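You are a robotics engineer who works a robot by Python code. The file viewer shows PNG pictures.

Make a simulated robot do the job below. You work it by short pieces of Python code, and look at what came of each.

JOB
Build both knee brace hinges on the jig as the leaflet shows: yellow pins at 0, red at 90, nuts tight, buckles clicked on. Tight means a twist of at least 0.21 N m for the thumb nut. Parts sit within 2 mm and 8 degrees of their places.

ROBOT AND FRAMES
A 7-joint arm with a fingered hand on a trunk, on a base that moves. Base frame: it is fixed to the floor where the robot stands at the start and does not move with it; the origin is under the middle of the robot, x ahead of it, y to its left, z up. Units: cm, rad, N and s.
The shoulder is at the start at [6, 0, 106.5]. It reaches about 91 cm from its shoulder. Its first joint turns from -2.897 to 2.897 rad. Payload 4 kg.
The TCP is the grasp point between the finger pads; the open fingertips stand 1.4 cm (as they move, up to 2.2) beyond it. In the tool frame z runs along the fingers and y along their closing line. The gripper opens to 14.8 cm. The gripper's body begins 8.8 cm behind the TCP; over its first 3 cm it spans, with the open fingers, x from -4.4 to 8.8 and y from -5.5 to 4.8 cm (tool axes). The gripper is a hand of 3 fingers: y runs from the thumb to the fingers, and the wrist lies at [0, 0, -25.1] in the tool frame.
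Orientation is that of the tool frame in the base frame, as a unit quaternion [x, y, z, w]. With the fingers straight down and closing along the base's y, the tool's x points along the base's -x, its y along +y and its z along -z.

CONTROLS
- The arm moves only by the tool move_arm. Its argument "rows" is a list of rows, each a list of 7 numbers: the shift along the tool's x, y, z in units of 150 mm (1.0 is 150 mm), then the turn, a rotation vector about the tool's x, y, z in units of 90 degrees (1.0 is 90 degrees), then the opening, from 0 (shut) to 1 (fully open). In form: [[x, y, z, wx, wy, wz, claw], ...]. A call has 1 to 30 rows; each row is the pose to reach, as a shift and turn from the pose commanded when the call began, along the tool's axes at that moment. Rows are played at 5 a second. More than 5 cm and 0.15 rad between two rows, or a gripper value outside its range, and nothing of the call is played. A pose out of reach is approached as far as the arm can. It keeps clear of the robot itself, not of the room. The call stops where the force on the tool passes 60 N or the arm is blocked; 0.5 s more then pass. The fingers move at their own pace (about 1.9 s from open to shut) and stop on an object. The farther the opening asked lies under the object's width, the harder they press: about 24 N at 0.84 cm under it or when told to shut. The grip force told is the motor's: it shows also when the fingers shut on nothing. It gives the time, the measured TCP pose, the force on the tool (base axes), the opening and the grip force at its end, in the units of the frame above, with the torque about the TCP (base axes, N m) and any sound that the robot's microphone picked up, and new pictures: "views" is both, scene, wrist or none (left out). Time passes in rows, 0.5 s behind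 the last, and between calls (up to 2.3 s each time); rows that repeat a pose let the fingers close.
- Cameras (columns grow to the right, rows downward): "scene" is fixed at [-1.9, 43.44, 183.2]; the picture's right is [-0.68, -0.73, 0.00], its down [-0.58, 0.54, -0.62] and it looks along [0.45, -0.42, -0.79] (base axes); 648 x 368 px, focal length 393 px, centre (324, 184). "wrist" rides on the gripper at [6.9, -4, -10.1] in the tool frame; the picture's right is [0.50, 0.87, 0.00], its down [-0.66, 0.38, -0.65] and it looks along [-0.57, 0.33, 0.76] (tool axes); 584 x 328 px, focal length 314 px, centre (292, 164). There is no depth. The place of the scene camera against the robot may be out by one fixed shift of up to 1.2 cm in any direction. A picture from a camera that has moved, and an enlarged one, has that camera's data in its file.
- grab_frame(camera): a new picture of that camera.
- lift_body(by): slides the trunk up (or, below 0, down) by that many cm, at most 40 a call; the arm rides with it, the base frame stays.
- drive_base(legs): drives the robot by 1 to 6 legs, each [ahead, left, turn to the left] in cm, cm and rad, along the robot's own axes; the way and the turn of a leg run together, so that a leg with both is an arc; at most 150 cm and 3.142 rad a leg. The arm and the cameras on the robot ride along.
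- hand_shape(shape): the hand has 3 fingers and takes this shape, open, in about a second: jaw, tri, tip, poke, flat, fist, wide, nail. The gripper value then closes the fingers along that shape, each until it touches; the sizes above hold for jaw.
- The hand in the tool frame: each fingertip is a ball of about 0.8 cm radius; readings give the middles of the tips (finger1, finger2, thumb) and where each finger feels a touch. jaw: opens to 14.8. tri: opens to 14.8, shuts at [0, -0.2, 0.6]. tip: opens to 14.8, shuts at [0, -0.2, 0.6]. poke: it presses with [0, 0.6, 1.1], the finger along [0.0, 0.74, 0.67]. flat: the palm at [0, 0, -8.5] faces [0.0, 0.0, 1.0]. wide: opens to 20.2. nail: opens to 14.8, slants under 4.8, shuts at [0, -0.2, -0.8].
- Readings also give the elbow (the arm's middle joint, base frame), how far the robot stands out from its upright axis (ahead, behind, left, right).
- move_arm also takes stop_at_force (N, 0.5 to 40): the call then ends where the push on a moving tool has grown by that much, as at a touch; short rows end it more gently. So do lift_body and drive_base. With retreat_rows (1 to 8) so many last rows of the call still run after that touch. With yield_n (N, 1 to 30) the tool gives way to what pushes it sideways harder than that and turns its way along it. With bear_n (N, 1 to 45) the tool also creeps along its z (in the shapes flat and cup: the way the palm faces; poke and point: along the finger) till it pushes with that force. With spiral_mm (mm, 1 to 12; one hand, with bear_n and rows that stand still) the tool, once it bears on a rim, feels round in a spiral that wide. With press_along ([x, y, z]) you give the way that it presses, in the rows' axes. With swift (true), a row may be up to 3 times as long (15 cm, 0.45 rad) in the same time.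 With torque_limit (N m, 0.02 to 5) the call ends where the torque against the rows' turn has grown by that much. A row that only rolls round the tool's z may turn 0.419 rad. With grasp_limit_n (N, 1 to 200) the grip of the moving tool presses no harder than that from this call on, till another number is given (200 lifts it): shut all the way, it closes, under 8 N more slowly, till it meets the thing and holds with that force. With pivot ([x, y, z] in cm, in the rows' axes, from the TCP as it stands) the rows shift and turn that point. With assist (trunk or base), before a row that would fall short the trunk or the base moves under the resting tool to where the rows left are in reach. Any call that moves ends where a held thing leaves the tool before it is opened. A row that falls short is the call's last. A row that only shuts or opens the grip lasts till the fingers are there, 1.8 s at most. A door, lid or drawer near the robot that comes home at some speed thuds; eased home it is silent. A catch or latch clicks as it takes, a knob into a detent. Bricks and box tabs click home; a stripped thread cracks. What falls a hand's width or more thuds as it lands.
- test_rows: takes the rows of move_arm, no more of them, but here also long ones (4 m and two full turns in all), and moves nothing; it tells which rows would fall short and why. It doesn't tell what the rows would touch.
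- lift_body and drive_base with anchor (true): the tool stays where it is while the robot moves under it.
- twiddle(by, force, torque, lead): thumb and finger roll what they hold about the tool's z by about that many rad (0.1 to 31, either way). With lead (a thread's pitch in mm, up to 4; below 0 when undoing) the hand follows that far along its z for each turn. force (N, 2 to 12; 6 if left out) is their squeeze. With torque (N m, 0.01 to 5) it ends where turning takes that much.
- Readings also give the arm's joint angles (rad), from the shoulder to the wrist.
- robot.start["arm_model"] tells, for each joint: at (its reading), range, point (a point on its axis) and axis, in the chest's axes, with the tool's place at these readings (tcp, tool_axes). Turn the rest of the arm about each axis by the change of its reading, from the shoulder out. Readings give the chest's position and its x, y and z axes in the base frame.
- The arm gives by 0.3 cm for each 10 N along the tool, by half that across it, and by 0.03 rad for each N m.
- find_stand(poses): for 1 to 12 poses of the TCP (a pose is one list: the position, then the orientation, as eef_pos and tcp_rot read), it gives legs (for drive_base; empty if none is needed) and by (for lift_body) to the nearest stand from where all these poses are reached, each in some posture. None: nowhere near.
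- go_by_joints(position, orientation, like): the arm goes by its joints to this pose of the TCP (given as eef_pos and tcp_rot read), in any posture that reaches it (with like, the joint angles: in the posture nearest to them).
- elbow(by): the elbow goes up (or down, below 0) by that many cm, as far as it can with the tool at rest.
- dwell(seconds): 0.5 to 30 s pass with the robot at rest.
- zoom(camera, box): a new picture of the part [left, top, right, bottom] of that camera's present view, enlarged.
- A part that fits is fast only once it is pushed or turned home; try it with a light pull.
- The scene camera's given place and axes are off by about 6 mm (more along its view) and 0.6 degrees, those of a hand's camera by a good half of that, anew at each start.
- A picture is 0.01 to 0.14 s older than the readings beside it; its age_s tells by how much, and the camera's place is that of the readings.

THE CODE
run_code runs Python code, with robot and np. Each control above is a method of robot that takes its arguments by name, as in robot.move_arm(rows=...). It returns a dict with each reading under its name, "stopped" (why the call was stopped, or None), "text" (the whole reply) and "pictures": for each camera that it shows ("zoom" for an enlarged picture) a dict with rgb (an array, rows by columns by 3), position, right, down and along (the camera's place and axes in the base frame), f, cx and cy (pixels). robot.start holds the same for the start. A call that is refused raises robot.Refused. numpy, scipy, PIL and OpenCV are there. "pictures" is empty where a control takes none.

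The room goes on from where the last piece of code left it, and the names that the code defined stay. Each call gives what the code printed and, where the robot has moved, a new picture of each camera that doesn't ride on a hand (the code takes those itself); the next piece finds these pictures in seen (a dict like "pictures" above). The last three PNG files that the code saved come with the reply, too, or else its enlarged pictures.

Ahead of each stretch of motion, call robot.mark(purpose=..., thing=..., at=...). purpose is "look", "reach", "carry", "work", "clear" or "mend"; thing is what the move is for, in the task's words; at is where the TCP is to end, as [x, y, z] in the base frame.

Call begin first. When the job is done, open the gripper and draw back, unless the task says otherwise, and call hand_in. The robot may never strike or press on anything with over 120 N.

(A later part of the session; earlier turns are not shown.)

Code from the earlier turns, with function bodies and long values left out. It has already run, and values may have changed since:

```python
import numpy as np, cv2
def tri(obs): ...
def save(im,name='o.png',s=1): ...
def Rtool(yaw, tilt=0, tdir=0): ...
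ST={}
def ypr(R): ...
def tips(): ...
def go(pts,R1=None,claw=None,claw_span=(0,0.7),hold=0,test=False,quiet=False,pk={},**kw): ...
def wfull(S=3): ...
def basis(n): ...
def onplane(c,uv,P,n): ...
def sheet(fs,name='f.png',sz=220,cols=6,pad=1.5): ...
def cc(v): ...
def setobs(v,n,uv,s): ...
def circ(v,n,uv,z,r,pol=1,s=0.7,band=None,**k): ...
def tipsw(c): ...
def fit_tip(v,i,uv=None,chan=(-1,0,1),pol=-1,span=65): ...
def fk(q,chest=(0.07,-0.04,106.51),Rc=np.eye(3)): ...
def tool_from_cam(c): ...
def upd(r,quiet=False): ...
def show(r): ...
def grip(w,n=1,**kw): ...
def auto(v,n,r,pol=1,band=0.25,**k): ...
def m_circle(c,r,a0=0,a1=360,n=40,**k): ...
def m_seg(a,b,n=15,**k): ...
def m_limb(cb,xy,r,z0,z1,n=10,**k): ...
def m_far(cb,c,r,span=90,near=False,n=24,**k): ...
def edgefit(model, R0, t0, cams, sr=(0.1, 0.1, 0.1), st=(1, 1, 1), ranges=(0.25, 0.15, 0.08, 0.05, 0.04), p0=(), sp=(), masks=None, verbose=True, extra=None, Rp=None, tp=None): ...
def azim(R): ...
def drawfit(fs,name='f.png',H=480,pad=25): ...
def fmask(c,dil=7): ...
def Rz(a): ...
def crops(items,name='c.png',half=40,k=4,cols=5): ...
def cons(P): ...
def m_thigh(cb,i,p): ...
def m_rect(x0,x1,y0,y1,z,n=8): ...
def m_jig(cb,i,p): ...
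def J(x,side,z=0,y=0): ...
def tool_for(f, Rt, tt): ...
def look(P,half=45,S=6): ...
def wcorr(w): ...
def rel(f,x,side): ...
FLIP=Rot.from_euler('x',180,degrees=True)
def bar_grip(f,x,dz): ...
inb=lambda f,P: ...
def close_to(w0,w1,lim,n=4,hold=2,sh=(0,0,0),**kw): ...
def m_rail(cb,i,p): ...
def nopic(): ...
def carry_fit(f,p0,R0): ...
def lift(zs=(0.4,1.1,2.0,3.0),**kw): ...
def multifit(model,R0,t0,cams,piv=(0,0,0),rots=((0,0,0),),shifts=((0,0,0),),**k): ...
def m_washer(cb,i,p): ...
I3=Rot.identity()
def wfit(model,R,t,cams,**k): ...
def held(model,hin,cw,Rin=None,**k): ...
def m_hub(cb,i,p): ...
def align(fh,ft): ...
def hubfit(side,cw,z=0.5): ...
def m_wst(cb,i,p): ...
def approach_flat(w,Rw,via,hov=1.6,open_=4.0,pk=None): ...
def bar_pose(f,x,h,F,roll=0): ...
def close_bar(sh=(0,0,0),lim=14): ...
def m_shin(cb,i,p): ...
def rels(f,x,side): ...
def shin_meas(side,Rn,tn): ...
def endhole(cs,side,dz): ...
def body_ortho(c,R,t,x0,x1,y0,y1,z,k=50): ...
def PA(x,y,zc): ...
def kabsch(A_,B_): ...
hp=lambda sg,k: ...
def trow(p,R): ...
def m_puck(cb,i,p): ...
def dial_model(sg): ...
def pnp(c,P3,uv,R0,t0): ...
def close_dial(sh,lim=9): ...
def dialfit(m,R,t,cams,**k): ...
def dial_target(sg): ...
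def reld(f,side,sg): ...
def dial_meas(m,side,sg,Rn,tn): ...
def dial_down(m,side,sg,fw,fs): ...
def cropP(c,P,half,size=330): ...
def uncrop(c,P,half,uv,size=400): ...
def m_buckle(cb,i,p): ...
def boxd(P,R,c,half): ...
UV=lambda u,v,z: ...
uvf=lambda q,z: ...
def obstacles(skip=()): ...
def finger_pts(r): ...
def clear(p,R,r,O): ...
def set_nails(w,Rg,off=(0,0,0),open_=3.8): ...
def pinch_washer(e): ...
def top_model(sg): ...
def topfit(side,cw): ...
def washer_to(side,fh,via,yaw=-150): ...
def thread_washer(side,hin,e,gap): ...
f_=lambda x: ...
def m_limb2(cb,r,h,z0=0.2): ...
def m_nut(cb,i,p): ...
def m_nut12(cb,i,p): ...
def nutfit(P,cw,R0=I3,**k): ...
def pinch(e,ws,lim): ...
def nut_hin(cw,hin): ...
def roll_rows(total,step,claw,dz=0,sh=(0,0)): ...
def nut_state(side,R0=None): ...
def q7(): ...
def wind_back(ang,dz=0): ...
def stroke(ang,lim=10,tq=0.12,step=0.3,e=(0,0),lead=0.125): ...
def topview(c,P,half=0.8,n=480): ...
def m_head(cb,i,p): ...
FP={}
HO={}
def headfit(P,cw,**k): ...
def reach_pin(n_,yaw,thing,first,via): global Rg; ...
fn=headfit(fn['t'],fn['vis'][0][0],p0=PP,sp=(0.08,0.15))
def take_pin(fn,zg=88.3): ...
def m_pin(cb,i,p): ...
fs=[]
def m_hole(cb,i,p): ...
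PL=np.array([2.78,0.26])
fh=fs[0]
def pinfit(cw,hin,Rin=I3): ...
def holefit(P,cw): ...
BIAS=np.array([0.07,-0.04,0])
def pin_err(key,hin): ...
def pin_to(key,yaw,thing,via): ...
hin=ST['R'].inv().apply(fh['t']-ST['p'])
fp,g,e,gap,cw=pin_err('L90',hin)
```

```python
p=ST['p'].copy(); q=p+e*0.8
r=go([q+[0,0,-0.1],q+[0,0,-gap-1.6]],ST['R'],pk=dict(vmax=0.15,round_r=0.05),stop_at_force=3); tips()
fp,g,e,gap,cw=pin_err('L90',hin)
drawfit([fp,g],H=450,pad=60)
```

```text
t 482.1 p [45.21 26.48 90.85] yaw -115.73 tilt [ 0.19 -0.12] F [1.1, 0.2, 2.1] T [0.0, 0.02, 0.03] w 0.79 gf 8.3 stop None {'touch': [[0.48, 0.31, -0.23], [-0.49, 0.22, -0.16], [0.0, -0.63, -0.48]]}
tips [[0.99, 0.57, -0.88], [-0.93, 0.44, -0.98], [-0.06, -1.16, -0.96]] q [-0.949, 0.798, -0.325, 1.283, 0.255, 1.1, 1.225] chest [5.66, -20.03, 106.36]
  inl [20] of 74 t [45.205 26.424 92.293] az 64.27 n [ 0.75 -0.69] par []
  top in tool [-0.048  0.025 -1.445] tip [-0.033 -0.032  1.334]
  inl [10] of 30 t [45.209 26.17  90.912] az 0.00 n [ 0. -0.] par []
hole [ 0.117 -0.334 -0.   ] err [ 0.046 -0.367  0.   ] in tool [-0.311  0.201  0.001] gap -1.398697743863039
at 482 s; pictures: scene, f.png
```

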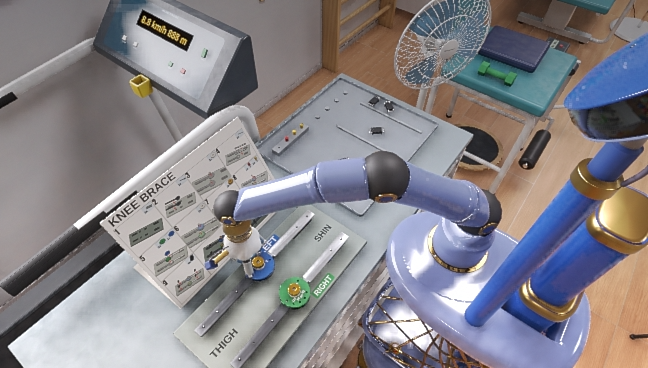

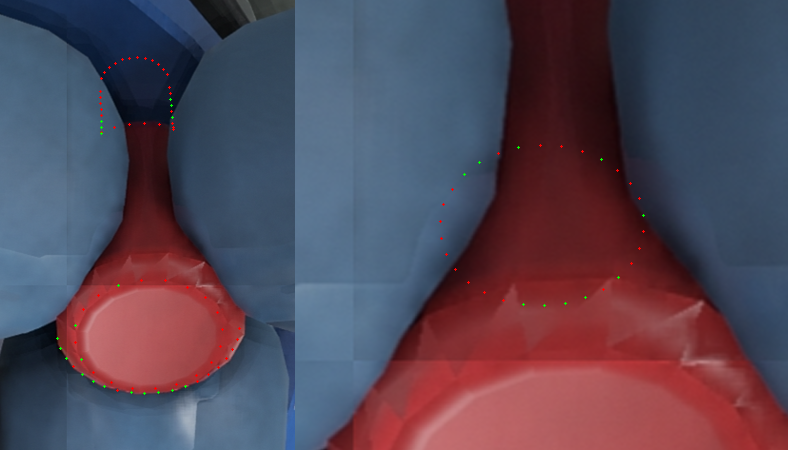

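```python
robot.mark(purpose='work',thing='red pin',at=list(ST['p']-[0,0,0.2]))
z0=ST['p'][2]
r=upd(robot.move_arm(rows=[[0,0,0,0,0,0,0]]*5,bear_n=8)); tips(); print(ST['p'][2]-z0); print([l for l in r['text'].split('\n') if 'sound' in l or 'click' in l])
cw2=wcorr(wfull(6))
save(np.hstack([cw['rgb'][500:1200,1500:2100],cw2['rgb'][500:1200,1500:2100]]),'c.png',1)
```

```text
t 483.6 p [45.12 26.44 90.58] yaw -115.63 tilt [ 0.07 -0.11] F [2.3, -1.1, 7.9] T [0.05, 0.05, 0.03] w 0.73 gf 8.1 stop None {'mean force': [2.08, 0.1, 4.55]}
tips [[0.76, 0.44, -0.94], [-0.76, 0.51, -1.09], [0.06, -0.91, -1.02]] q [-0.948, 0.803, -0.323, 1.286, 0.258, 1.093, 1.223] chest [5.64, -20.06, 106.36]
-0.26968327896514666
[]
at 498 s; pictures: scene, c.png
```

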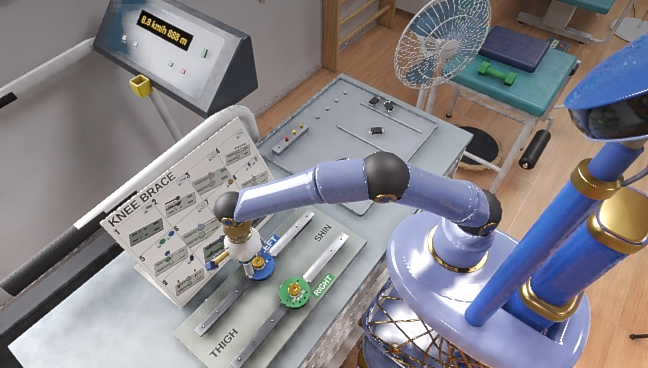

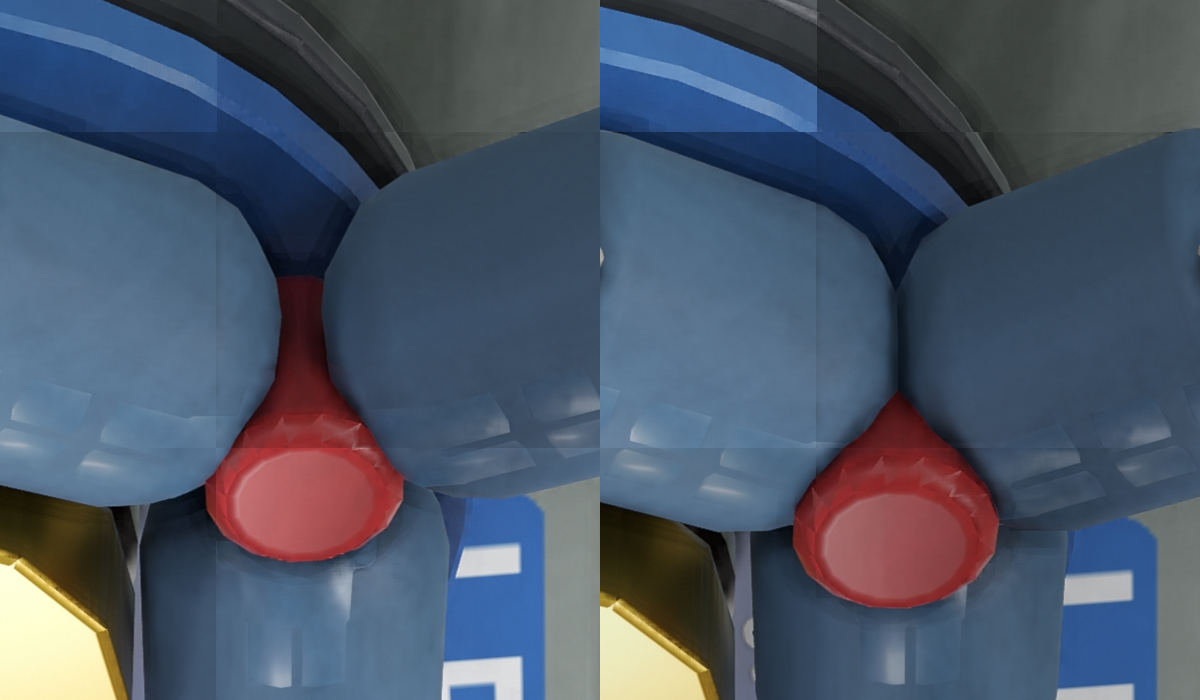

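```python
def release_pin(key,thing,dz=0.35):
    robot.mark(purpose='clear',thing=thing,at=list(ST['p']+[0,0,4.5]))
    r=upd(robot.move_arm(rows=[[0,0,-dz*0.5/15,0,0,0,1.5/14.8],[0,0,-dz/15,0,0,0,2.2/14.8]])); ST['claw']=2.2/14.8
    side=key[0]; sg=-1 if side=='L' else 1
    cw=wcorr(wfull()); f=multifit(m_head,I3,HO[key]+[0.1,0,1.5],[cw],sr=(0.002,0.002,1e-4),st=(0.1,0.1,0.2),shifts=[(0,0,0),(0,0,0.2),(0,0,-0.2)],ranges=(0.2,0.12,0.06,0.04)); print('pin',f['t']-HO[key]-[0,0,1.5])
    drawfit([f],name='g.png',H=400,pad=150); return f
PP=np.array([0.59,1.42])
f=release_pin('L90','red pin')
```

```text
t 498.9 p [45.08 26.4  90.68] yaw -115.68 tilt [ 0.12 -0.13] F [-1.1, 0.4, 3.4] T [-0.01, 0.05, 0.01] w 2.01 gf 0.0 stop None 
  inl [35] of 46 t [45.032 26.463 92.277] az -0.00 n [0.01 0.01] par []
pin [-0.06  -0.041 -0.135]
at 501 s; pictures: scene, g.png
```

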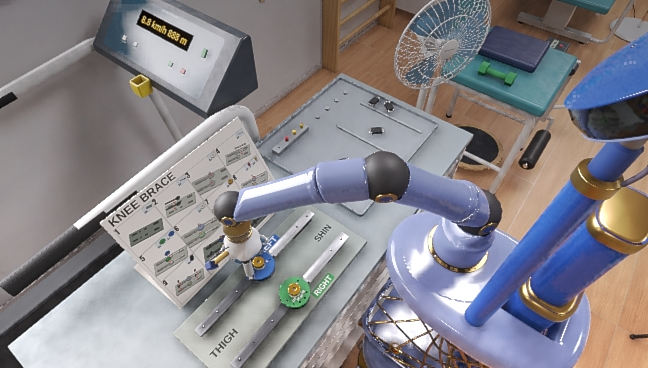

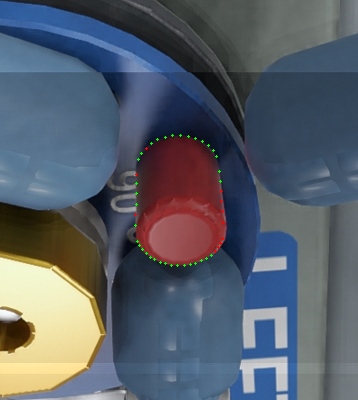

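```python
fn=reach_pin('pR2',-80,'red pin',[0,0,5.0],[[47,-3,96]])
if np.linalg.norm((fn['t']-FP['pR2']['t'])[:2])<0.35: fh=take_pin(fn,88.42)
```

```text
t 505.6 p [ 74.78 -10.24  90.26] yaw -80.33 tilt [-0.21  0.19] F [0.7, 0.7, 1.1] T [0.0, 0.01, -0.01] w 2.2 gf 0.1 stop None 
  inl [29] of 46 t [ 74.776 -10.245  89.72 ] az 0.00 n [-0.02  0.  ] par []
[-0.068  0.135 -0.   ] [-0.011 -0.001  0.54 ]
t 507.3 p [ 74.87 -10.42  88.36] yaw -79.77 tilt [ 0.16 -0.21] F [-0.2, 0.3, 0.4] T [0.0, 0.02, -0.02] w 2.2 gf 0.0 stop None 
tips [[1.53, 0.97, -0.78], [-1.68, 0.92, -0.83], [-0.05, -1.95, -0.89]] q [-0.059, 1.114, -0.284, 0.735, 0.26, 1.316, -0.138] chest [5.66, -20.04, 106.38]
  inl [26] of 46 t [ 74.843 -10.36   89.72 ] az 0.00 n [ 0.01 -0.01] par []
[ 0.062 -0.009 -1.355]
t 509.8 p [ 74.89 -10.41  88.33] yaw -79.77 tilt [ 0.16 -0.21] F [-0.5, -0.3, -0.2] T [0.02, -0.05, 0.01] w 1.14 gf 7.8 stop None {'mean force': [0.1, 0.15, 0.04], 'touch': [[0.54, 0.27, -1.03], [-0.4, 0.33, -1.0], [0.09, -0.66, -1.08]]}
tips [[0.95, 0.56, -0.97], [-1.02, 0.61, -0.95], [-0.01, -1.23, -1.01]] q [-0.059, 1.115, -0.284, 0.733, 0.26, 1.316, -0.138] chest [5.67, -20.03, 106.38]
t 511.4 p [ 74.76 -10.39  91.3 ] yaw -79.85 tilt [ 0.06 -0.23] F [-0.4, -0.2, 0.6] T [0.0, 0.02, 0.01] w 1.14 gf 8.2 stop None {'touch': [[0.53, 0.31, -0.94], [-0.36, 0.24, -0.99], [0.12, -0.56, -1.01]]}
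tips [[0.95, 0.56, -0.97], [-1.02, 0.61, -0.95], [-0.01, -1.23, -1.01]] q [-0.054, 1.093, -0.284, 0.686, 0.253, 1.382, -0.131] chest [5.67, -20.03, 106.38]
  inl [12] of 46 t [ 74.745 -10.434  92.687] az 0.01 n [ 0.62 -1.65] par []
[-0.043 -0.024 -1.391]
at 511 s; pictures: scene, f.png
```

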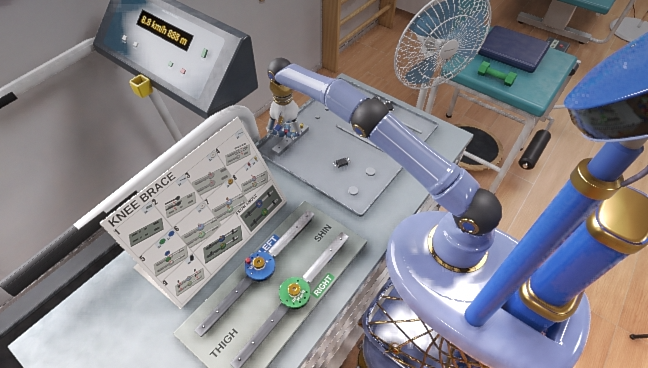

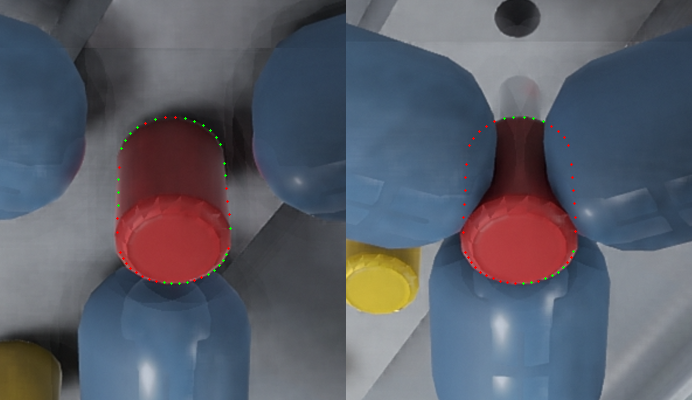

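```python
hin=np.array([-0.05,0.0,-1.42])
def pin_to(key,yaw,thing,via,h=0.7):
    Rp=Rtool(yaw); pt=HO[key]+[0.08,0,1.36+h]; p=ST['p'].copy()
    robot.mark(purpose='carry',thing=thing,at=list(HO[key]+[0,0,0.0]))
    r=go([p+[-1.5,0,3]]+via+[np.r_[pt[:2],96]+[0.3,-1,0],pt],Rp,pk=dict(vmax=3.6,round_r=2.5,rot_span=(0,0.85)),hold=1); tips()
pin_to('R90',-104,'red pin',[[42,0,96.5]])
fp,g,e,gap,cw=pin_err('R90',hin)
drawfit([fp,g],H=450,pad=40); save(cw['rgb'][200:1300,1100:2500],'c.png',0.6)
```

```text
t 515.8 p [28.11 23.5  93.05] yaw -103.9 tilt [0.2  0.16] F [1.0, -0.7, -0.4] T [0.01, 0.03, 0.02] w 1.15 gf 7.6 stop None {'touch': [[0.57, 0.37, -1.06], [-0.43, 0.24, -1.09], [0.08, -0.54, -1.01]]}
tips [[0.95, 0.56, -0.97], [-1.01, 0.43, -1.02], [-0.01, -1.23, -1.01]] q [-1.162, 0.449, -0.175, 1.796, 0.093, 0.901, 1.367] chest [5.66, -20.02, 106.31]
  inl [39] of 74 t [28.147 23.453 94.453] az 76.09 n [ 0.04 -1.52] par []
  top in tool [-0.029  0.049 -1.405] tip [0.032 0.022 1.374]
  inl [19] of 30 t [28.004 23.394 90.912] az -0.00 n [0. 0.] par []
hole [ 0.125 -0.084  0.   ] err [-0.119 -0.21   0.   ] in tool [-0.232 -0.066 -0.001] gap 0.7625530320751466
at 516 s; pictures: scene, f.png, c.png
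```

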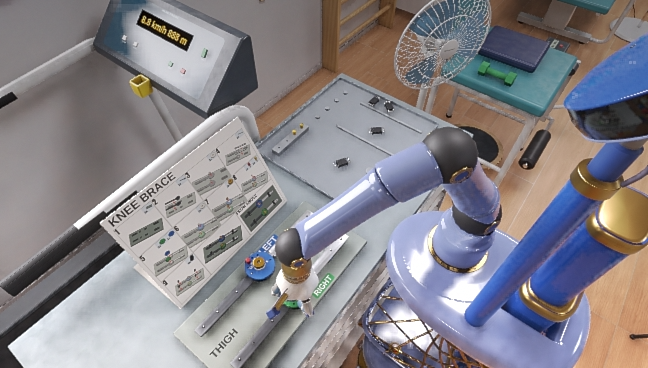

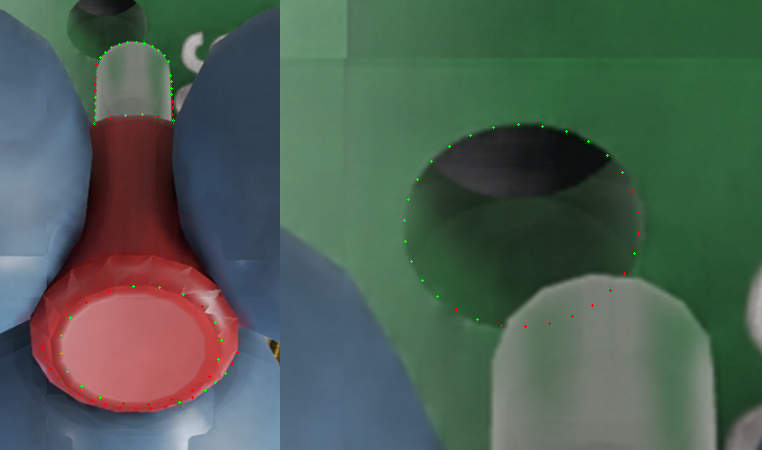

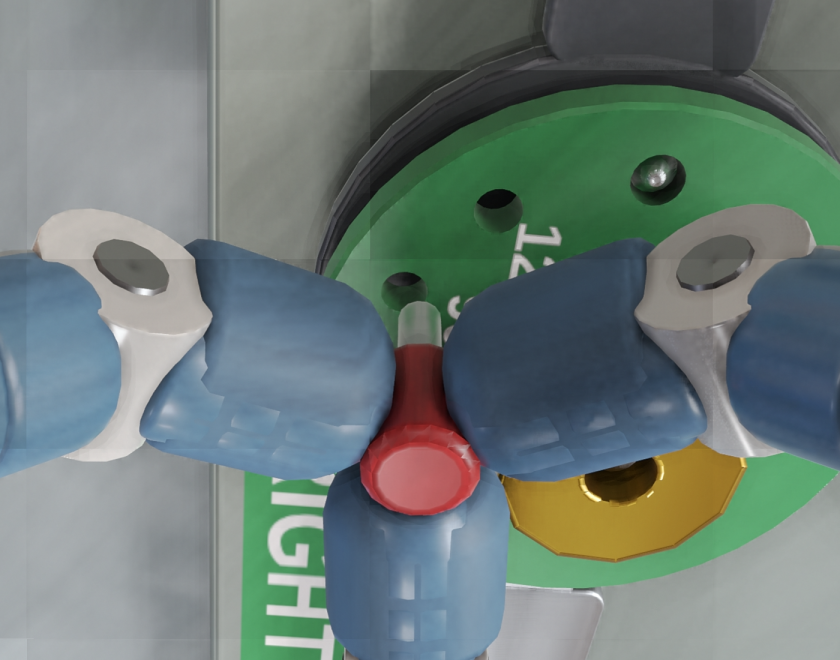

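```python
def insert_pin(key,e,gap):
    r=go(ST['p']+e*0.75+[0,0,-(gap-0.3)],ST['R'],pk=dict(vmax=0.3))
    fp,g,e,gap,cw=pin_err(key,hin); drawfit([fp,g],H=350,pad=60)
    if np.linalg.norm(e)>0.2: return False
    p=ST['p'].copy(); q=p+e*0.8
    r=go([q+[0,0,-0.1],q+[0,0,-gap-1.62]],ST['R'],pk=dict(vmax=0.18,round_r=0.05),stop_at_force=4); tips()
    cw=wcorr(wfull()); save(cw['rgb'][150:650,650:1150],'c.png',1)
    return ST['p'][2]<91.1
ok=insert_pin('R90',e,gap); print(ok)
if ok: f=release_pin('R90','red pin',0.2)
```

```text
t 516.7 p [27.84 23.26 92.63] yaw -103.96 tilt [0.22 0.22] F [-0.1, -0.2, -0.5] T [0.0, -0.02, -0.04] w 1.13 gf 8.2 stop None {'touch': [[0.6, 0.4, -0.96], [-0.42, 0.37, -0.97], [0.14, -0.55, -1.03]]}
  inl [39] of 74 t [27.861 23.234 94.068] az 76.03 n [-0.04 -2.06] par []
  top in tool [-0.016  0.03  -1.438] tip [ 0.069 -0.     1.341]
  inl [11] of 30 t [27.92  23.356 90.912] az -0.00 n [ 0. -0.] par []
hole [ 0.04  -0.122  0.   ] err [ 0.079 -0.055  0.   ] in tool [-0.034  0.09   0.   ] gap 0.37855908441390795
t 520.1 p [27.96 23.35 90.83] yaw -103.89 tilt [0.2  0.33] F [-0.2, -0.5, 1.9] T [-0.05, -0.02, 0.01] w 1.08 gf 8.0 stop stopped in row 14: the force on the tool changed by as much as was asked; the commanded pose now lies on the row's line, as far along as the tool got {'touch': [[0.64, 0.23, -0.84], [-0.41, 0.28, -0.91], [0.12, -0.63, -0.92]], 'stopped in row 14': "the force on the tool changed by as much as was asked; the commanded pose now lies on the row's line, as far along as the tool got"}
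tips [[1.12, 0.64, -1.03], [-0.83, 0.62, -0.99], [-0.01, -1.24, -0.87]] q [-1.157, 0.478, -0.168, 1.826, 0.101, 0.84, 1.36] chest [5.65, -20.04, 106.31]
True
t 521.0 p [27.87 23.32 90.9 ] yaw -103.95 tilt [0.23 0.27] F [-0.6, -0.7, -0.9] T [0.0, -0.02, -0.03] w 1.71 gf 0.1 stop None 
  inl [30] of 46 t [27.869 23.462 92.365] az -0.00 n [-0.01 -0.01] par []
pin [-0.011 -0.016 -0.047]
at 521 s; pictures: scene, f.png, c.png, g.png
```

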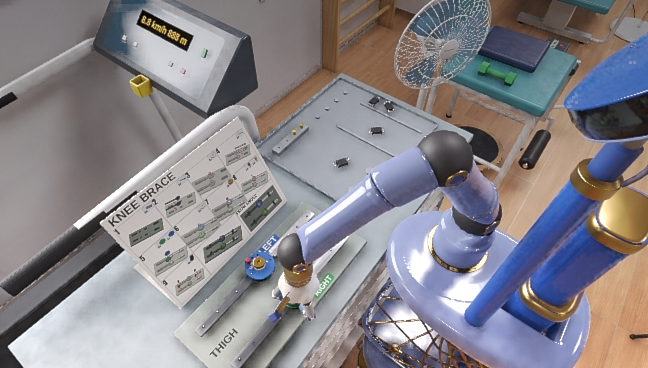

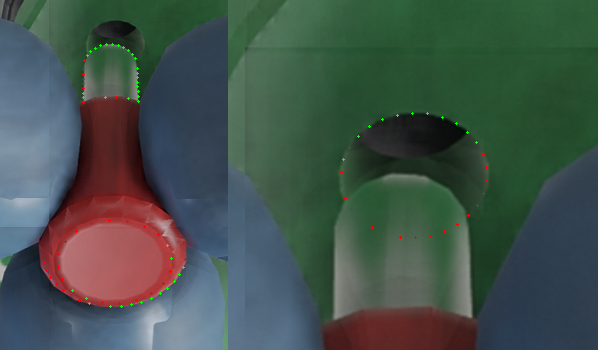

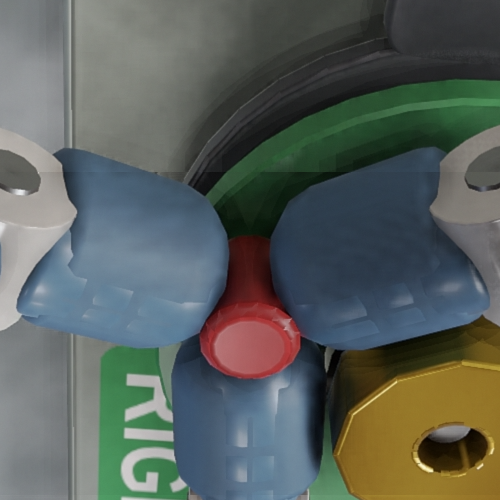

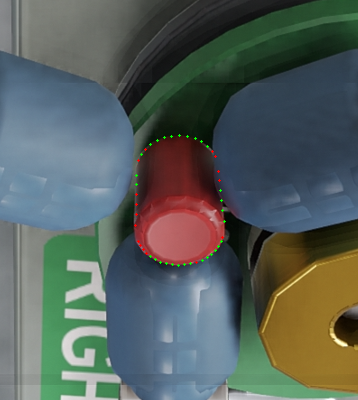

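```python
fn=reach_pin('pY1',-20,'yellow pin',[0,0,5.0],[[44,-2,96]]); fh=None
if np.linalg.norm((fn['t']-FP['pY1']['t'])[:2])<0.35: fh=take_pin(fn,88.45)
if fh is not None and 0.85<ST['r']['grip_width']<1.3:
    pin_to('L0',-14,'yellow pin',[[47,-3,96.5]])
    fp,g,e,gap,cw=pin_err('L0',hin)
    drawfit([fp,g],name='g.png',H=450,pad=40); save(cw['rgb'][200:1300,1100:2500],'c.png',0.6)
```

```text
t 525.6 p [ 75.66 -14.44  90.26] yaw -20.08 tilt [-0.09 -0.01] F [-0.1, -0.1, 1.0] T [-0.02, -0.01, 0.01] w 2.12 gf 0.0 stop None 
  inl [30] of 46 t [ 75.579 -14.307  89.72 ] az 0.00 n [-0.01  0.01] par []
[ 0.006  0.029 -0.   ] [0.121 0.097 0.54 ]
t 527.2 p [ 75.57 -14.27  88.56] yaw -20.03 tilt [-0.1  -0.06] F [0.5, 0.5, -0.1] T [0.04, -0.02, 0.04] w 2.12 gf 0.1 stop None 
tips [[1.61, 0.94, -0.81], [-1.57, 0.87, -0.8], [0.02, -1.84, -0.76]] q [0.052, 1.131, -0.154, 0.675, 0.141, 1.342, -1.197] chest [5.67, -20.03, 106.34]
  inl [32] of 46 t [ 75.566 -14.314  89.72 ] az -0.00 n [-0.   -0.01] par []
[-0.01  -0.048 -1.163]
t 530.0 p [ 75.56 -14.27  88.57] yaw -20.03 tilt [-0.1  -0.05] F [0.7, -0.9, -0.7] T [0.01, 0.03, 0.02] w 1.1 gf 8.0 stop None {'mean force': [0.04, -0.15, -0.08], 'touch': [[0.47, 0.18, -0.91], [-0.55, 0.22, -0.97], [-0.06, -0.71, -0.88]]}
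tips [[0.98, 0.53, -0.98], [-1.02, 0.58, -0.96], [0.08, -1.24, -0.96]] q [0.052, 1.131, -0.154, 0.675, 0.141, 1.342, -1.197] chest [5.67, -20.04, 106.34]
t 531.5 p [ 75.68 -14.22  91.5 ] yaw -20.09 tilt [-0.01 -0.03] F [-0.7, -0.1, 0.2] T [0.02, -0.02, -0.04] w 1.08 gf 8.3 stop None {'touch': [[0.52, 0.14, -0.83], [-0.55, 0.2, -0.87], [0.01, -0.72, -0.87]]}
tips [[0.98, 0.53, -0.98], [-1.02, 0.58, -0.96], [0.08, -1.24, -0.96]] q [0.056, 1.112, -0.152, 0.621, 0.138, 1.414, -1.192] chest [5.66, -20.04, 106.34]
  inl [15] of 46 t [ 75.753 -14.273  92.701] az -0.00 n [0.24 1.41] par []
[-0.088 -0.026 -1.196]
t 535.8 p [41.83 22.03 93.02] yaw -13.76 tilt [-0.12 -0.31] F [0.2, -0.3, 0.7] T [0.05, 0.02, -0.01] w 1.08 gf 7.6 stop None {'touch': [[0.47, 0.22, -0.97], [-0.49, 0.13, -0.95], [-0.07, -0.61, -0.88]]}
tips [[1.02, 0.48, -0.99], [-1.02, 0.58, -0.96], [0.08, -1.24, -0.96]] q [-0.764, 0.588, -0.009, 1.55, 0.005, 1.009, -0.401] chest [5.65, -20.03, 106.34]
  inl [26] of 74 t [41.869 21.962 94.423] az 166.24 n [1.28 0.2 ] par []
  top in tool [-0.054 -0.063 -1.404] tip [ 0.002 -0.071  1.375]
  inl [22] of 30 t [41.854 21.878 90.912] az 0.00 n [-0.  0.] par []
hole [-0.026 -0.035  0.   ] err [ 0.125 -0.052  0.   ] in tool [-0.133 -0.021  0.   ] gap 0.7320068787010712
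at 536 s; pictures: scene, f.png, g.png, c.png
```

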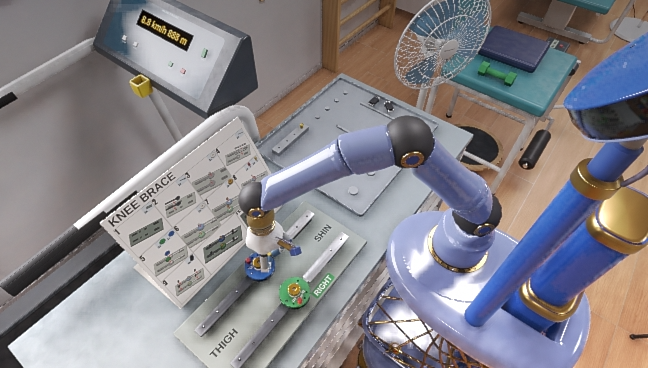

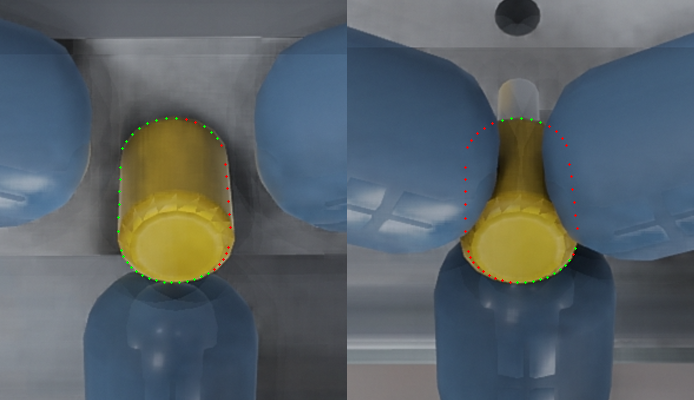

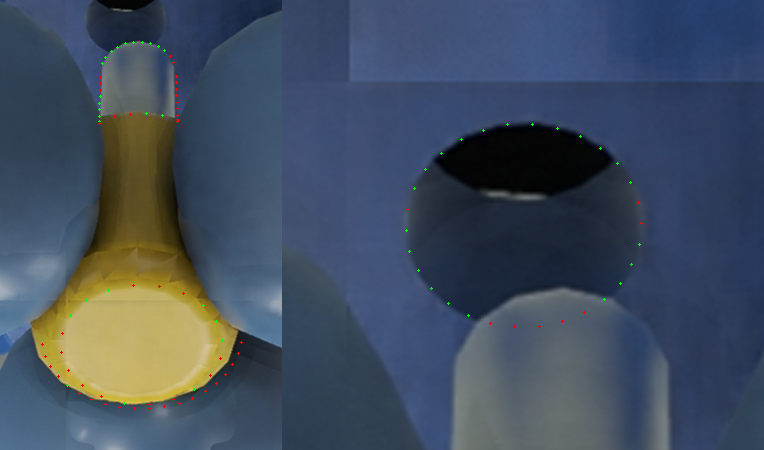

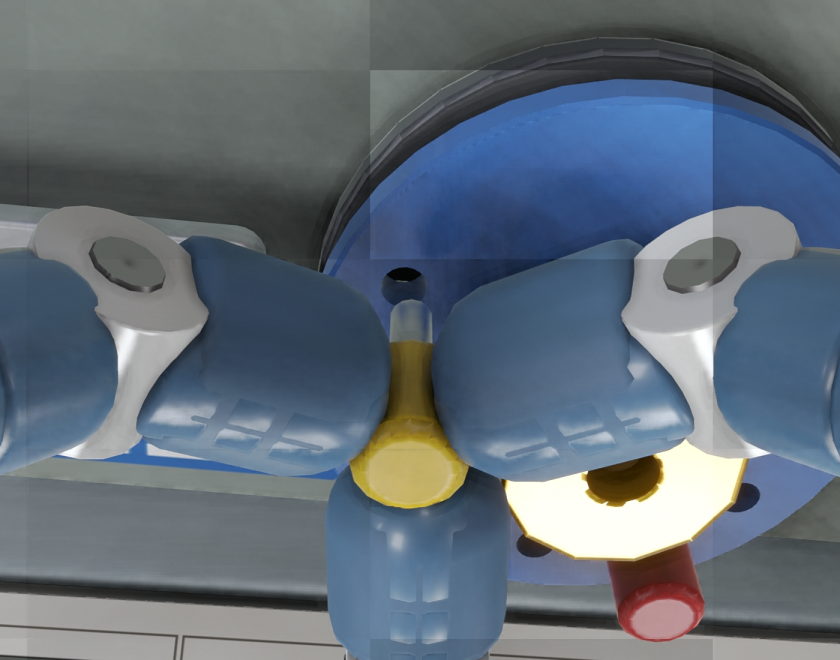

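```python
hin=np.array([-0.1,-0.03,-1.26])
fp,g,e,gap,cw=pin_err('L0',hin)
def insert_pin(key,e,gap):
    r=go(ST['p']+e*0.75+[0,0,-(gap-0.3)],ST['R'],pk=dict(vmax=0.3))
    fp,g,e,gap,cw=pin_err(key,hin); drawfit([fp,g],H=350,pad=60)
    if np.linalg.norm(e)>0.2: return False
    p=ST['p'].copy(); q=p+e*0.8
    r=go([q+[0,0,-0.1],q+[0,0,-gap-1.65]],ST['R'],pk=dict(vmax=0.18,round_r=0.05),stop_at_force=4); tips()
    cw=wcorr(wfull()); save(cw['rgb'][150:650,650:1150],'c.png',1)
    print('top z',ST['p'][2]-hin[2]); return ST['p'][2]-hin[2]<92.45
ok=insert_pin('L0',e,gap); print(ok)
if ok: f=release_pin('L0','yellow pin',0.2)
```

```text
inl [38] of 74 t [41.968 21.97  94.267] az 166.24 n [ 1.41 -0.19] par []
  top in tool [-0.149 -0.03  -1.249] tip [-0.083 -0.021  1.53 ]
  inl [21] of 30 t [41.854 21.878 90.912] az 0.00 n [-0.  0.] par []
hole [-0.027 -0.035  0.   ] err [ 0.031 -0.079  0.   ] in tool [-0.049 -0.07   0.   ] gap 0.5768410168367808
t 536.6 p [41.81 21.82 92.77] yaw -13.78 tilt [-0.11 -0.24] F [-0.3, 0.8, 0.3] T [0.03, 0.03, 0.01] w 1.08 gf 7.8 stop None {'touch': [[0.51, 0.2, -0.83], [-0.46, 0.24, -0.97], [-0.01, -0.68, -0.88]]}
  inl [39] of 74 t [41.945 21.755 94.03 ] az 166.22 n [ 1.25 -0.18] par []
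  top in tool [-0.14  -0.035 -1.256] tip [-0.082 -0.029  1.524]
  inl [10] of 30 t [42.116 21.843 90.912] az -0.00 n [-0. -0.] par []
hole [ 0.236 -0.07   0.   ] err [0.31  0.101 0.   ] in tool [-0.277  0.172 -0.001] gap 0.33914963660605224
False
at 537 s; pictures: scene, f.png
```

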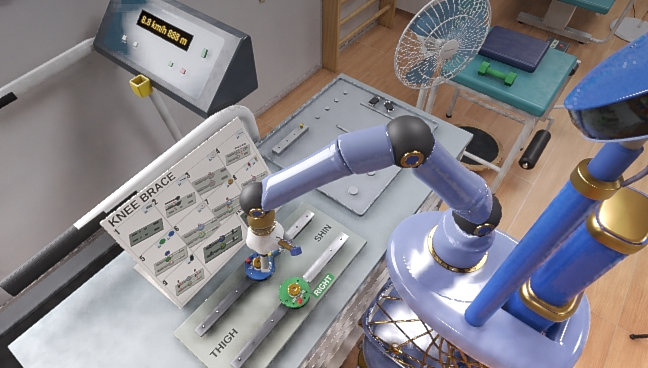

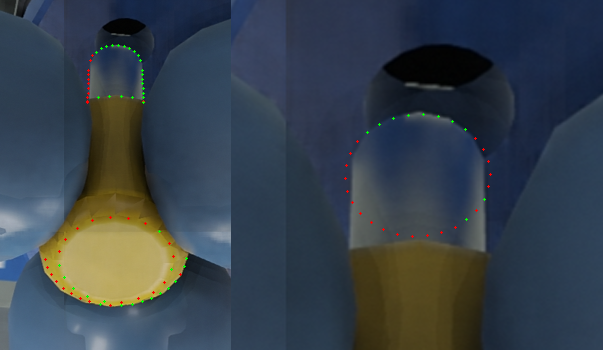

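```python
def m_holeA(cb,i,p): return [m_far(cb,[0,0,0],0.29,100,near=True,n=26)]
def holefit2(P,cw):
    return multifit(m_holeA,I3,P,[cw],sr=(1e-3,1e-3,1e-4),st=(0.15,0.15,0.003),shifts=[(0,0,0),(0.08,0,0),(-0.08,0,0),(0,0.08,0),(0,-0.08,0)],ranges=(0.09,0.05,0.03))
def pin_err2(P,hin):
    cw=wcorr(wfull(6)); fp=pinfit(cw,hin); g=holefit2(P,cw)
    e=(g['t']-ST['R'].apply(BIAS)-fp['tip']); gap=-e[2]; e[2]=0; print('hole',g['t']-P,'err',e,'in tool',ST['R'].inv().apply(e),'gap',gap); drawfit([fp,g],H=350,pad=60); return fp,g,e,gap,cw
def push_pin(e,gap):
    p=ST['p'].copy(); q=p+e*0.8
    r=go([q+[0,0,-0.1],q+[0,0,-gap-1.65]],ST['R'],pk=dict(vmax=0.18,round_r=0.05),stop_at_force=4); tips()
    cw=wcorr(wfull()); save(cw['rgb'][150:650,650:1150],'c.png',1)
    print('top z',ST['p'][2]-hin[2]); return ST['p'][2]-hin[2]<92.45
fp,g,e,gap,cw=pin_err2(g['t']*0+[41.854,21.878,90.912],hin)
if np.linalg.norm(e)<0.2 and g['n']>14:
    ok=push_pin(e,gap); print(ok)
    if ok: f=release_pin('L0','yellow pin',0.2)
```

```text
inl [39] of 74 t [41.948 21.755 94.027] az 166.22 n [ 1.28 -0.2 ] par []
  top in tool [-0.143 -0.035 -1.253] tip [-0.083 -0.028  1.526]
  inl [21] of 26 t [41.8   21.838 90.912] az 0.00 n [ 0. -0.] par []
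hole [-0.054 -0.04  -0.   ] err [-0.007  0.095  0.   ] in tool [ 0.03   0.091 -0.   ] gap 0.3364323877192561
t 539.8 p [41.8  21.91 91.08] yaw -13.77 tilt [-0.09 -0.19] F [0.3, 0.3, -0.9] T [0.04, -0.02, 0.0] w 0.85 gf 8.5 stop stopped in row 14: the force on the tool changed by as much as was asked; the commanded pose now lies on the row's line, as far along as the tool got {'touch': [[0.48, 0.24, -0.39], [-0.6, 0.18, -0.24], [0.01, -0.66, -0.07]], 'stopped in row 14': "the force on the tool changed by as much as was asked; the commanded pose now lies on the row's line, as far along as the tool got"}
tips [[0.92, 0.47, -1.01], [-0.96, 0.66, -0.91], [0.01, -1.08, -0.89]] q [-0.759, 0.613, -0.007, 1.573, 0.003, 0.96, -0.403] chest [5.66, -20.03, 106.33]
top z 92.34443879832114
True
t 541.3 p [41.87 21.85 91.27] yaw -13.79 tilt [-0.12 -0.2 ] F [0.1, 0.4, 0.1] T [-0.04, 0.01, 0.02] w 2.11 gf 0.1 stop None 
  inl [35] of 46 t [41.819 21.731 92.388] az -0.00 n [0.01 0.01] par []
pin [-0.062 -0.182 -0.023]
at 541 s; pictures: scene, f.png, c.png, g.png
```

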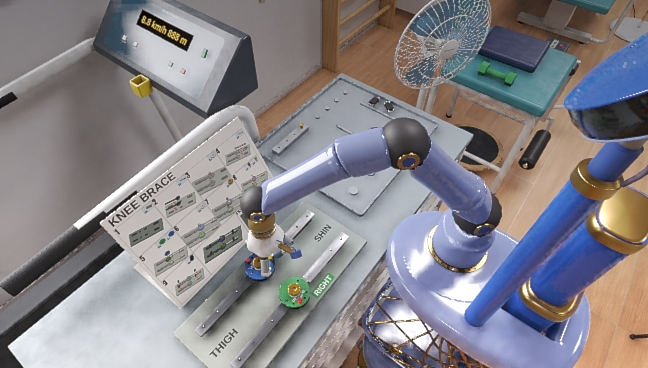

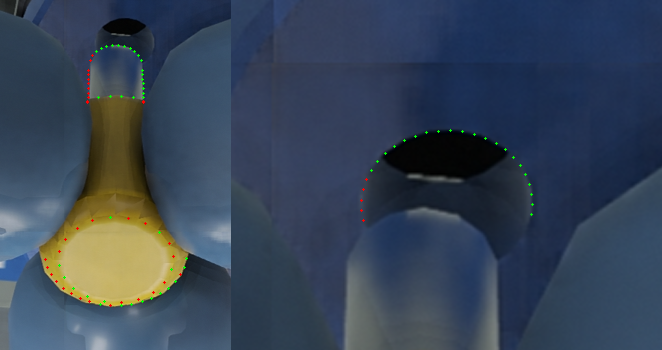

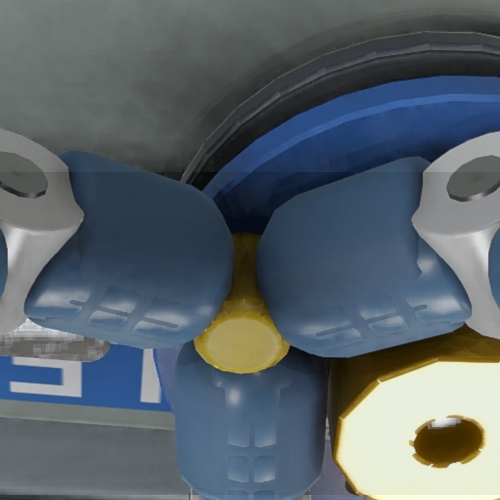

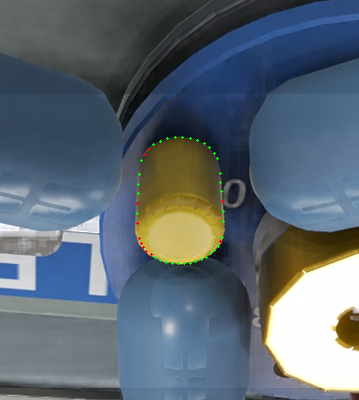

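```python
fn=reach_pin('pY2',40,'yellow pin',[0,0,4.8],[[48,-3,96]]); fh=None
if np.linalg.norm((fn['t']-FP['pY2']['t'])[:2])<0.35: fh=take_pin(fn,88.42)
if fh is not None and 0.85<ST['r']['grip_width']<1.3:
    hin=ST['R'].inv().apply(fh['t']-ST['p'])+[0,0,-0.06]; hin[:2]=[-0.07,-0.01]; print(hin)
    pin_to('R0',34,'yellow pin',[[44,-2,96.5]])
    fp,g,e,gap,cw=pin_err('R0',hin)
    drawfit([fp,g],name='g.png',H=450,pad=40); save(cw['rgb'][200:1300,1100:2500],'c.png',0.6)
```

```text
t 545.3 p [ 76.03 -18.25  90.17] yaw 39.74 tilt [0.05 0.15] F [-0.2, 0.4, 0.4] T [-0.01, 0.03, 0.04] w 2.14 gf 0.0 stop None 
  inl [33] of 46 t [ 76.202 -18.195  89.72 ] az 0.00 n [ 0.01 -0.01] par []
[-0.064  0.056 -0.   ] [-0.162 -0.067  0.447]
t 546.7 p [ 76.22 -18.27  88.5 ] yaw 40.16 tilt [0.01 0.16] F [-0.1, -0.2, 0.1] T [-0.02, 0.0, 0.0] w 2.14 gf 0.0 stop None 
tips [[1.61, 0.93, -0.87], [-1.58, 0.92, -0.79], [-0.03, -1.87, -0.82]] q [0.171, 1.157, 0.016, 0.618, -0.01, 1.365, -2.262] chest [5.61, -19.91, 106.48]
  inl [27] of 46 t [ 76.279 -18.122  89.72 ] az -0.00 n [0.01 0.01] par []
[-0.144  0.079 -1.219]
t 548.9 p [ 76.33 -18.08  88.44] yaw 40.2 tilt [0.2  0.08] F [-1.2, -0.1, -0.2] T [-0.01, -0.03, 0.01] w 1.18 gf 8.3 stop None {'mean force': [-0.24, 0.13, -0.23], 'touch': [[0.45, 0.17, -0.84], [-0.43, 0.14, -1.02], [0.05, -0.77, -0.95]]}
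tips [[0.99, 0.57, -0.97], [-1.0, 0.61, -1.03], [0.05, -1.29, -1.0]] q [0.169, 1.162, 0.016, 0.607, -0.012, 1.37, -2.258] chest [5.61, -19.91, 106.48]
t 550.5 p [ 76.23 -18.09  91.51] yaw 40.18 tilt [0.14 0.1 ] F [0.1, 0.0, 0.9] T [0.01, 0.0, -0.02] w 1.18 gf 8.0 stop None {'touch': [[0.49, 0.23, -0.83], [-0.52, 0.18, -0.9], [-0.02, -0.75, -0.96]]}
tips [[0.99, 0.57, -0.97], [-1.0, 0.61, -1.03], [0.05, -1.29, -1.0]] q [0.169, 1.148, 0.017, 0.541, -0.014, 1.449, -2.258] chest [5.6, -19.91, 106.48]
  inl [14] of 46 t [ 76.343 -18.11   92.761] az -0.01 n [2.06 0.65] par []
[-0.079 -0.09  -1.255]
[-0.07  -0.01  -1.315]
t 554.8 p [32.69 20.37 92.93] yaw 34.09 tilt [-0.25 -0.17] F [-0.4, 0.6, -1.1] T [-0.01, 0.0, 0.01] w 1.13 gf 7.9 stop None {'touch': [[0.56, 0.19, -0.84], [-0.49, 0.22, -0.74], [-0.04, -0.72, -0.94]]}
tips [[0.99, 0.57, -0.97], [-1.0, 0.48, -0.94], [0.05, -1.29, -1.0]] q [-0.679, 0.44, 0.272, 1.827, -0.143, 0.899, -0.974] chest [5.59, -19.87, 106.37]
  inl [34] of 74 t [32.811 20.369 94.238] az -145.89 n [2.5  0.96] par []
  top in tool [-0.096 -0.07  -1.308] tip [ 0.016 -0.041  1.47 ]
  inl [26] of 30 t [32.498 20.19  90.912] az -0.00 n [-0. -0.] par []
hole [ 0.033 -0.068  0.   ] err [-0.156 -0.06   0.   ] in tool [0.163 0.038 0.001] gap 0.5500462822244288
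at 555 s; pictures: scene, f.png, g.png, c.png
```

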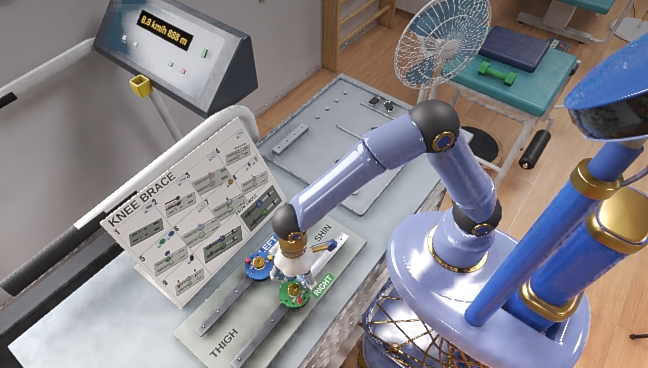

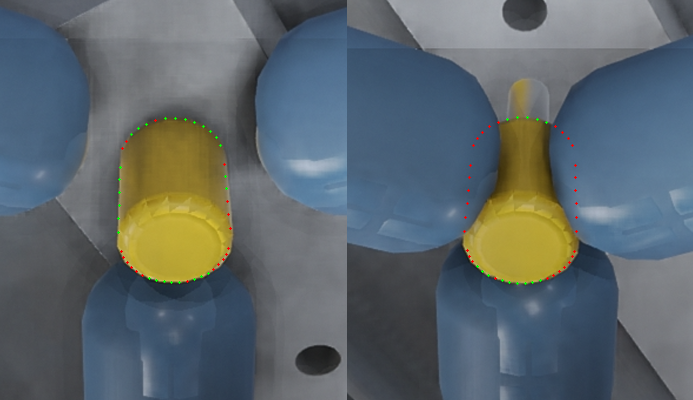

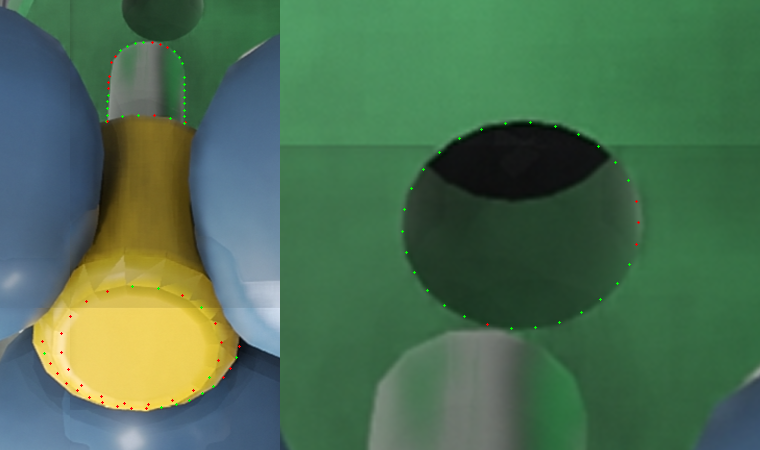

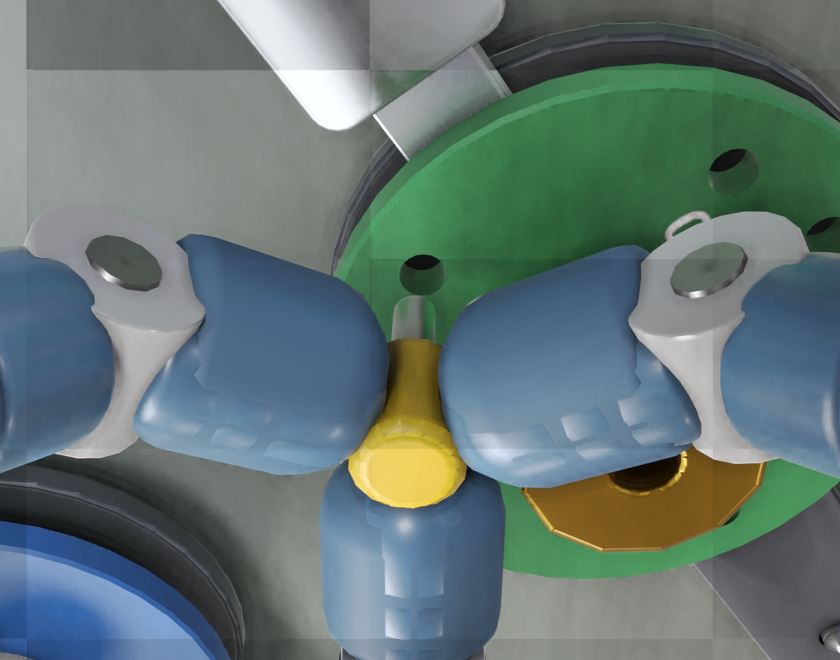

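```python
r=go(ST['p']+e*0.7+[0,0,-(gap-0.28)],ST['R'],pk=dict(vmax=0.3))
fp,g,e,gap,cw=pin_err2(g['t'],hin); ok=False
if np.linalg.norm(e)<0.2 and g['n']>14:
    ok=push_pin(e,gap); print(ok)
    if ok: f=release_pin('R0','yellow pin',0.2)
```

```text
t 555.6 p [32.6  20.25 92.77] yaw 34.16 tilt [-0.22 -0.05] F [0.5, -0.9, 0.2] T [-0.02, 0.0, 0.0] w 1.13 gf 8.1 stop None {'touch': [[0.52, 0.21, -0.81], [-0.49, 0.18, -0.94], [-0.01, -0.73, -0.95]]}
  inl [37] of 74 t [32.721 20.243 94.08 ] az -145.83 n [2.49 0.81] par []
  top in tool [-0.093 -0.074 -1.314] tip [ 0.019 -0.043  1.464]
  inl [23] of 26 t [32.595 20.182 90.912] az 0.00 n [ 0. -0.] par []
hole [ 0.097 -0.008 -0.   ] err [0.03  0.051 0.   ] in tool [-0.053  0.025 -0.   ] gap 0.3912595832921397
t 559.0 p [32.49 20.31 90.9 ] yaw 34.11 tilt [-0.22 -0.04] F [0.7, 0.2, 2.0] T [0.0, 0.02, 0.0] w 1.13 gf 7.7 stop stopped in row 14: the force on the tool changed by as much as was asked; the commanded pose now lies on the row's line, as far along as the tool got {'touch': [[0.5, 0.22, -0.99], [-0.46, 0.21, -1.06], [-0.05, -0.77, -0.9]], 'stopped in row 14': "the force on the tool changed by as much as was asked; the commanded pose now lies on the row's line, as far along as the tool got"}
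tips [[0.99, 0.57, -0.97], [-1.0, 0.48, -0.94], [0.05, -1.29, -1.0]] q [-0.688, 0.469, 0.269, 1.852, -0.157, 0.845, -0.958] chest [5.58, -19.87, 106.36]
top z 92.21242305751956
True
t 560.3 p [32.58 20.29 91.12] yaw 34.12 tilt [-0.2  -0.07] F [0.5, -0.1, -0.5] T [0.0, 0.01, 0.03] w 2.15 gf 0.1 stop None 
  inl [35] of 46 t [32.625 20.139 92.417] az -0.00 n [-0. -0.] par []
pin [ 0.16  -0.119  0.006]
at 560 s; pictures: scene, f.png, c.png, g.png
```

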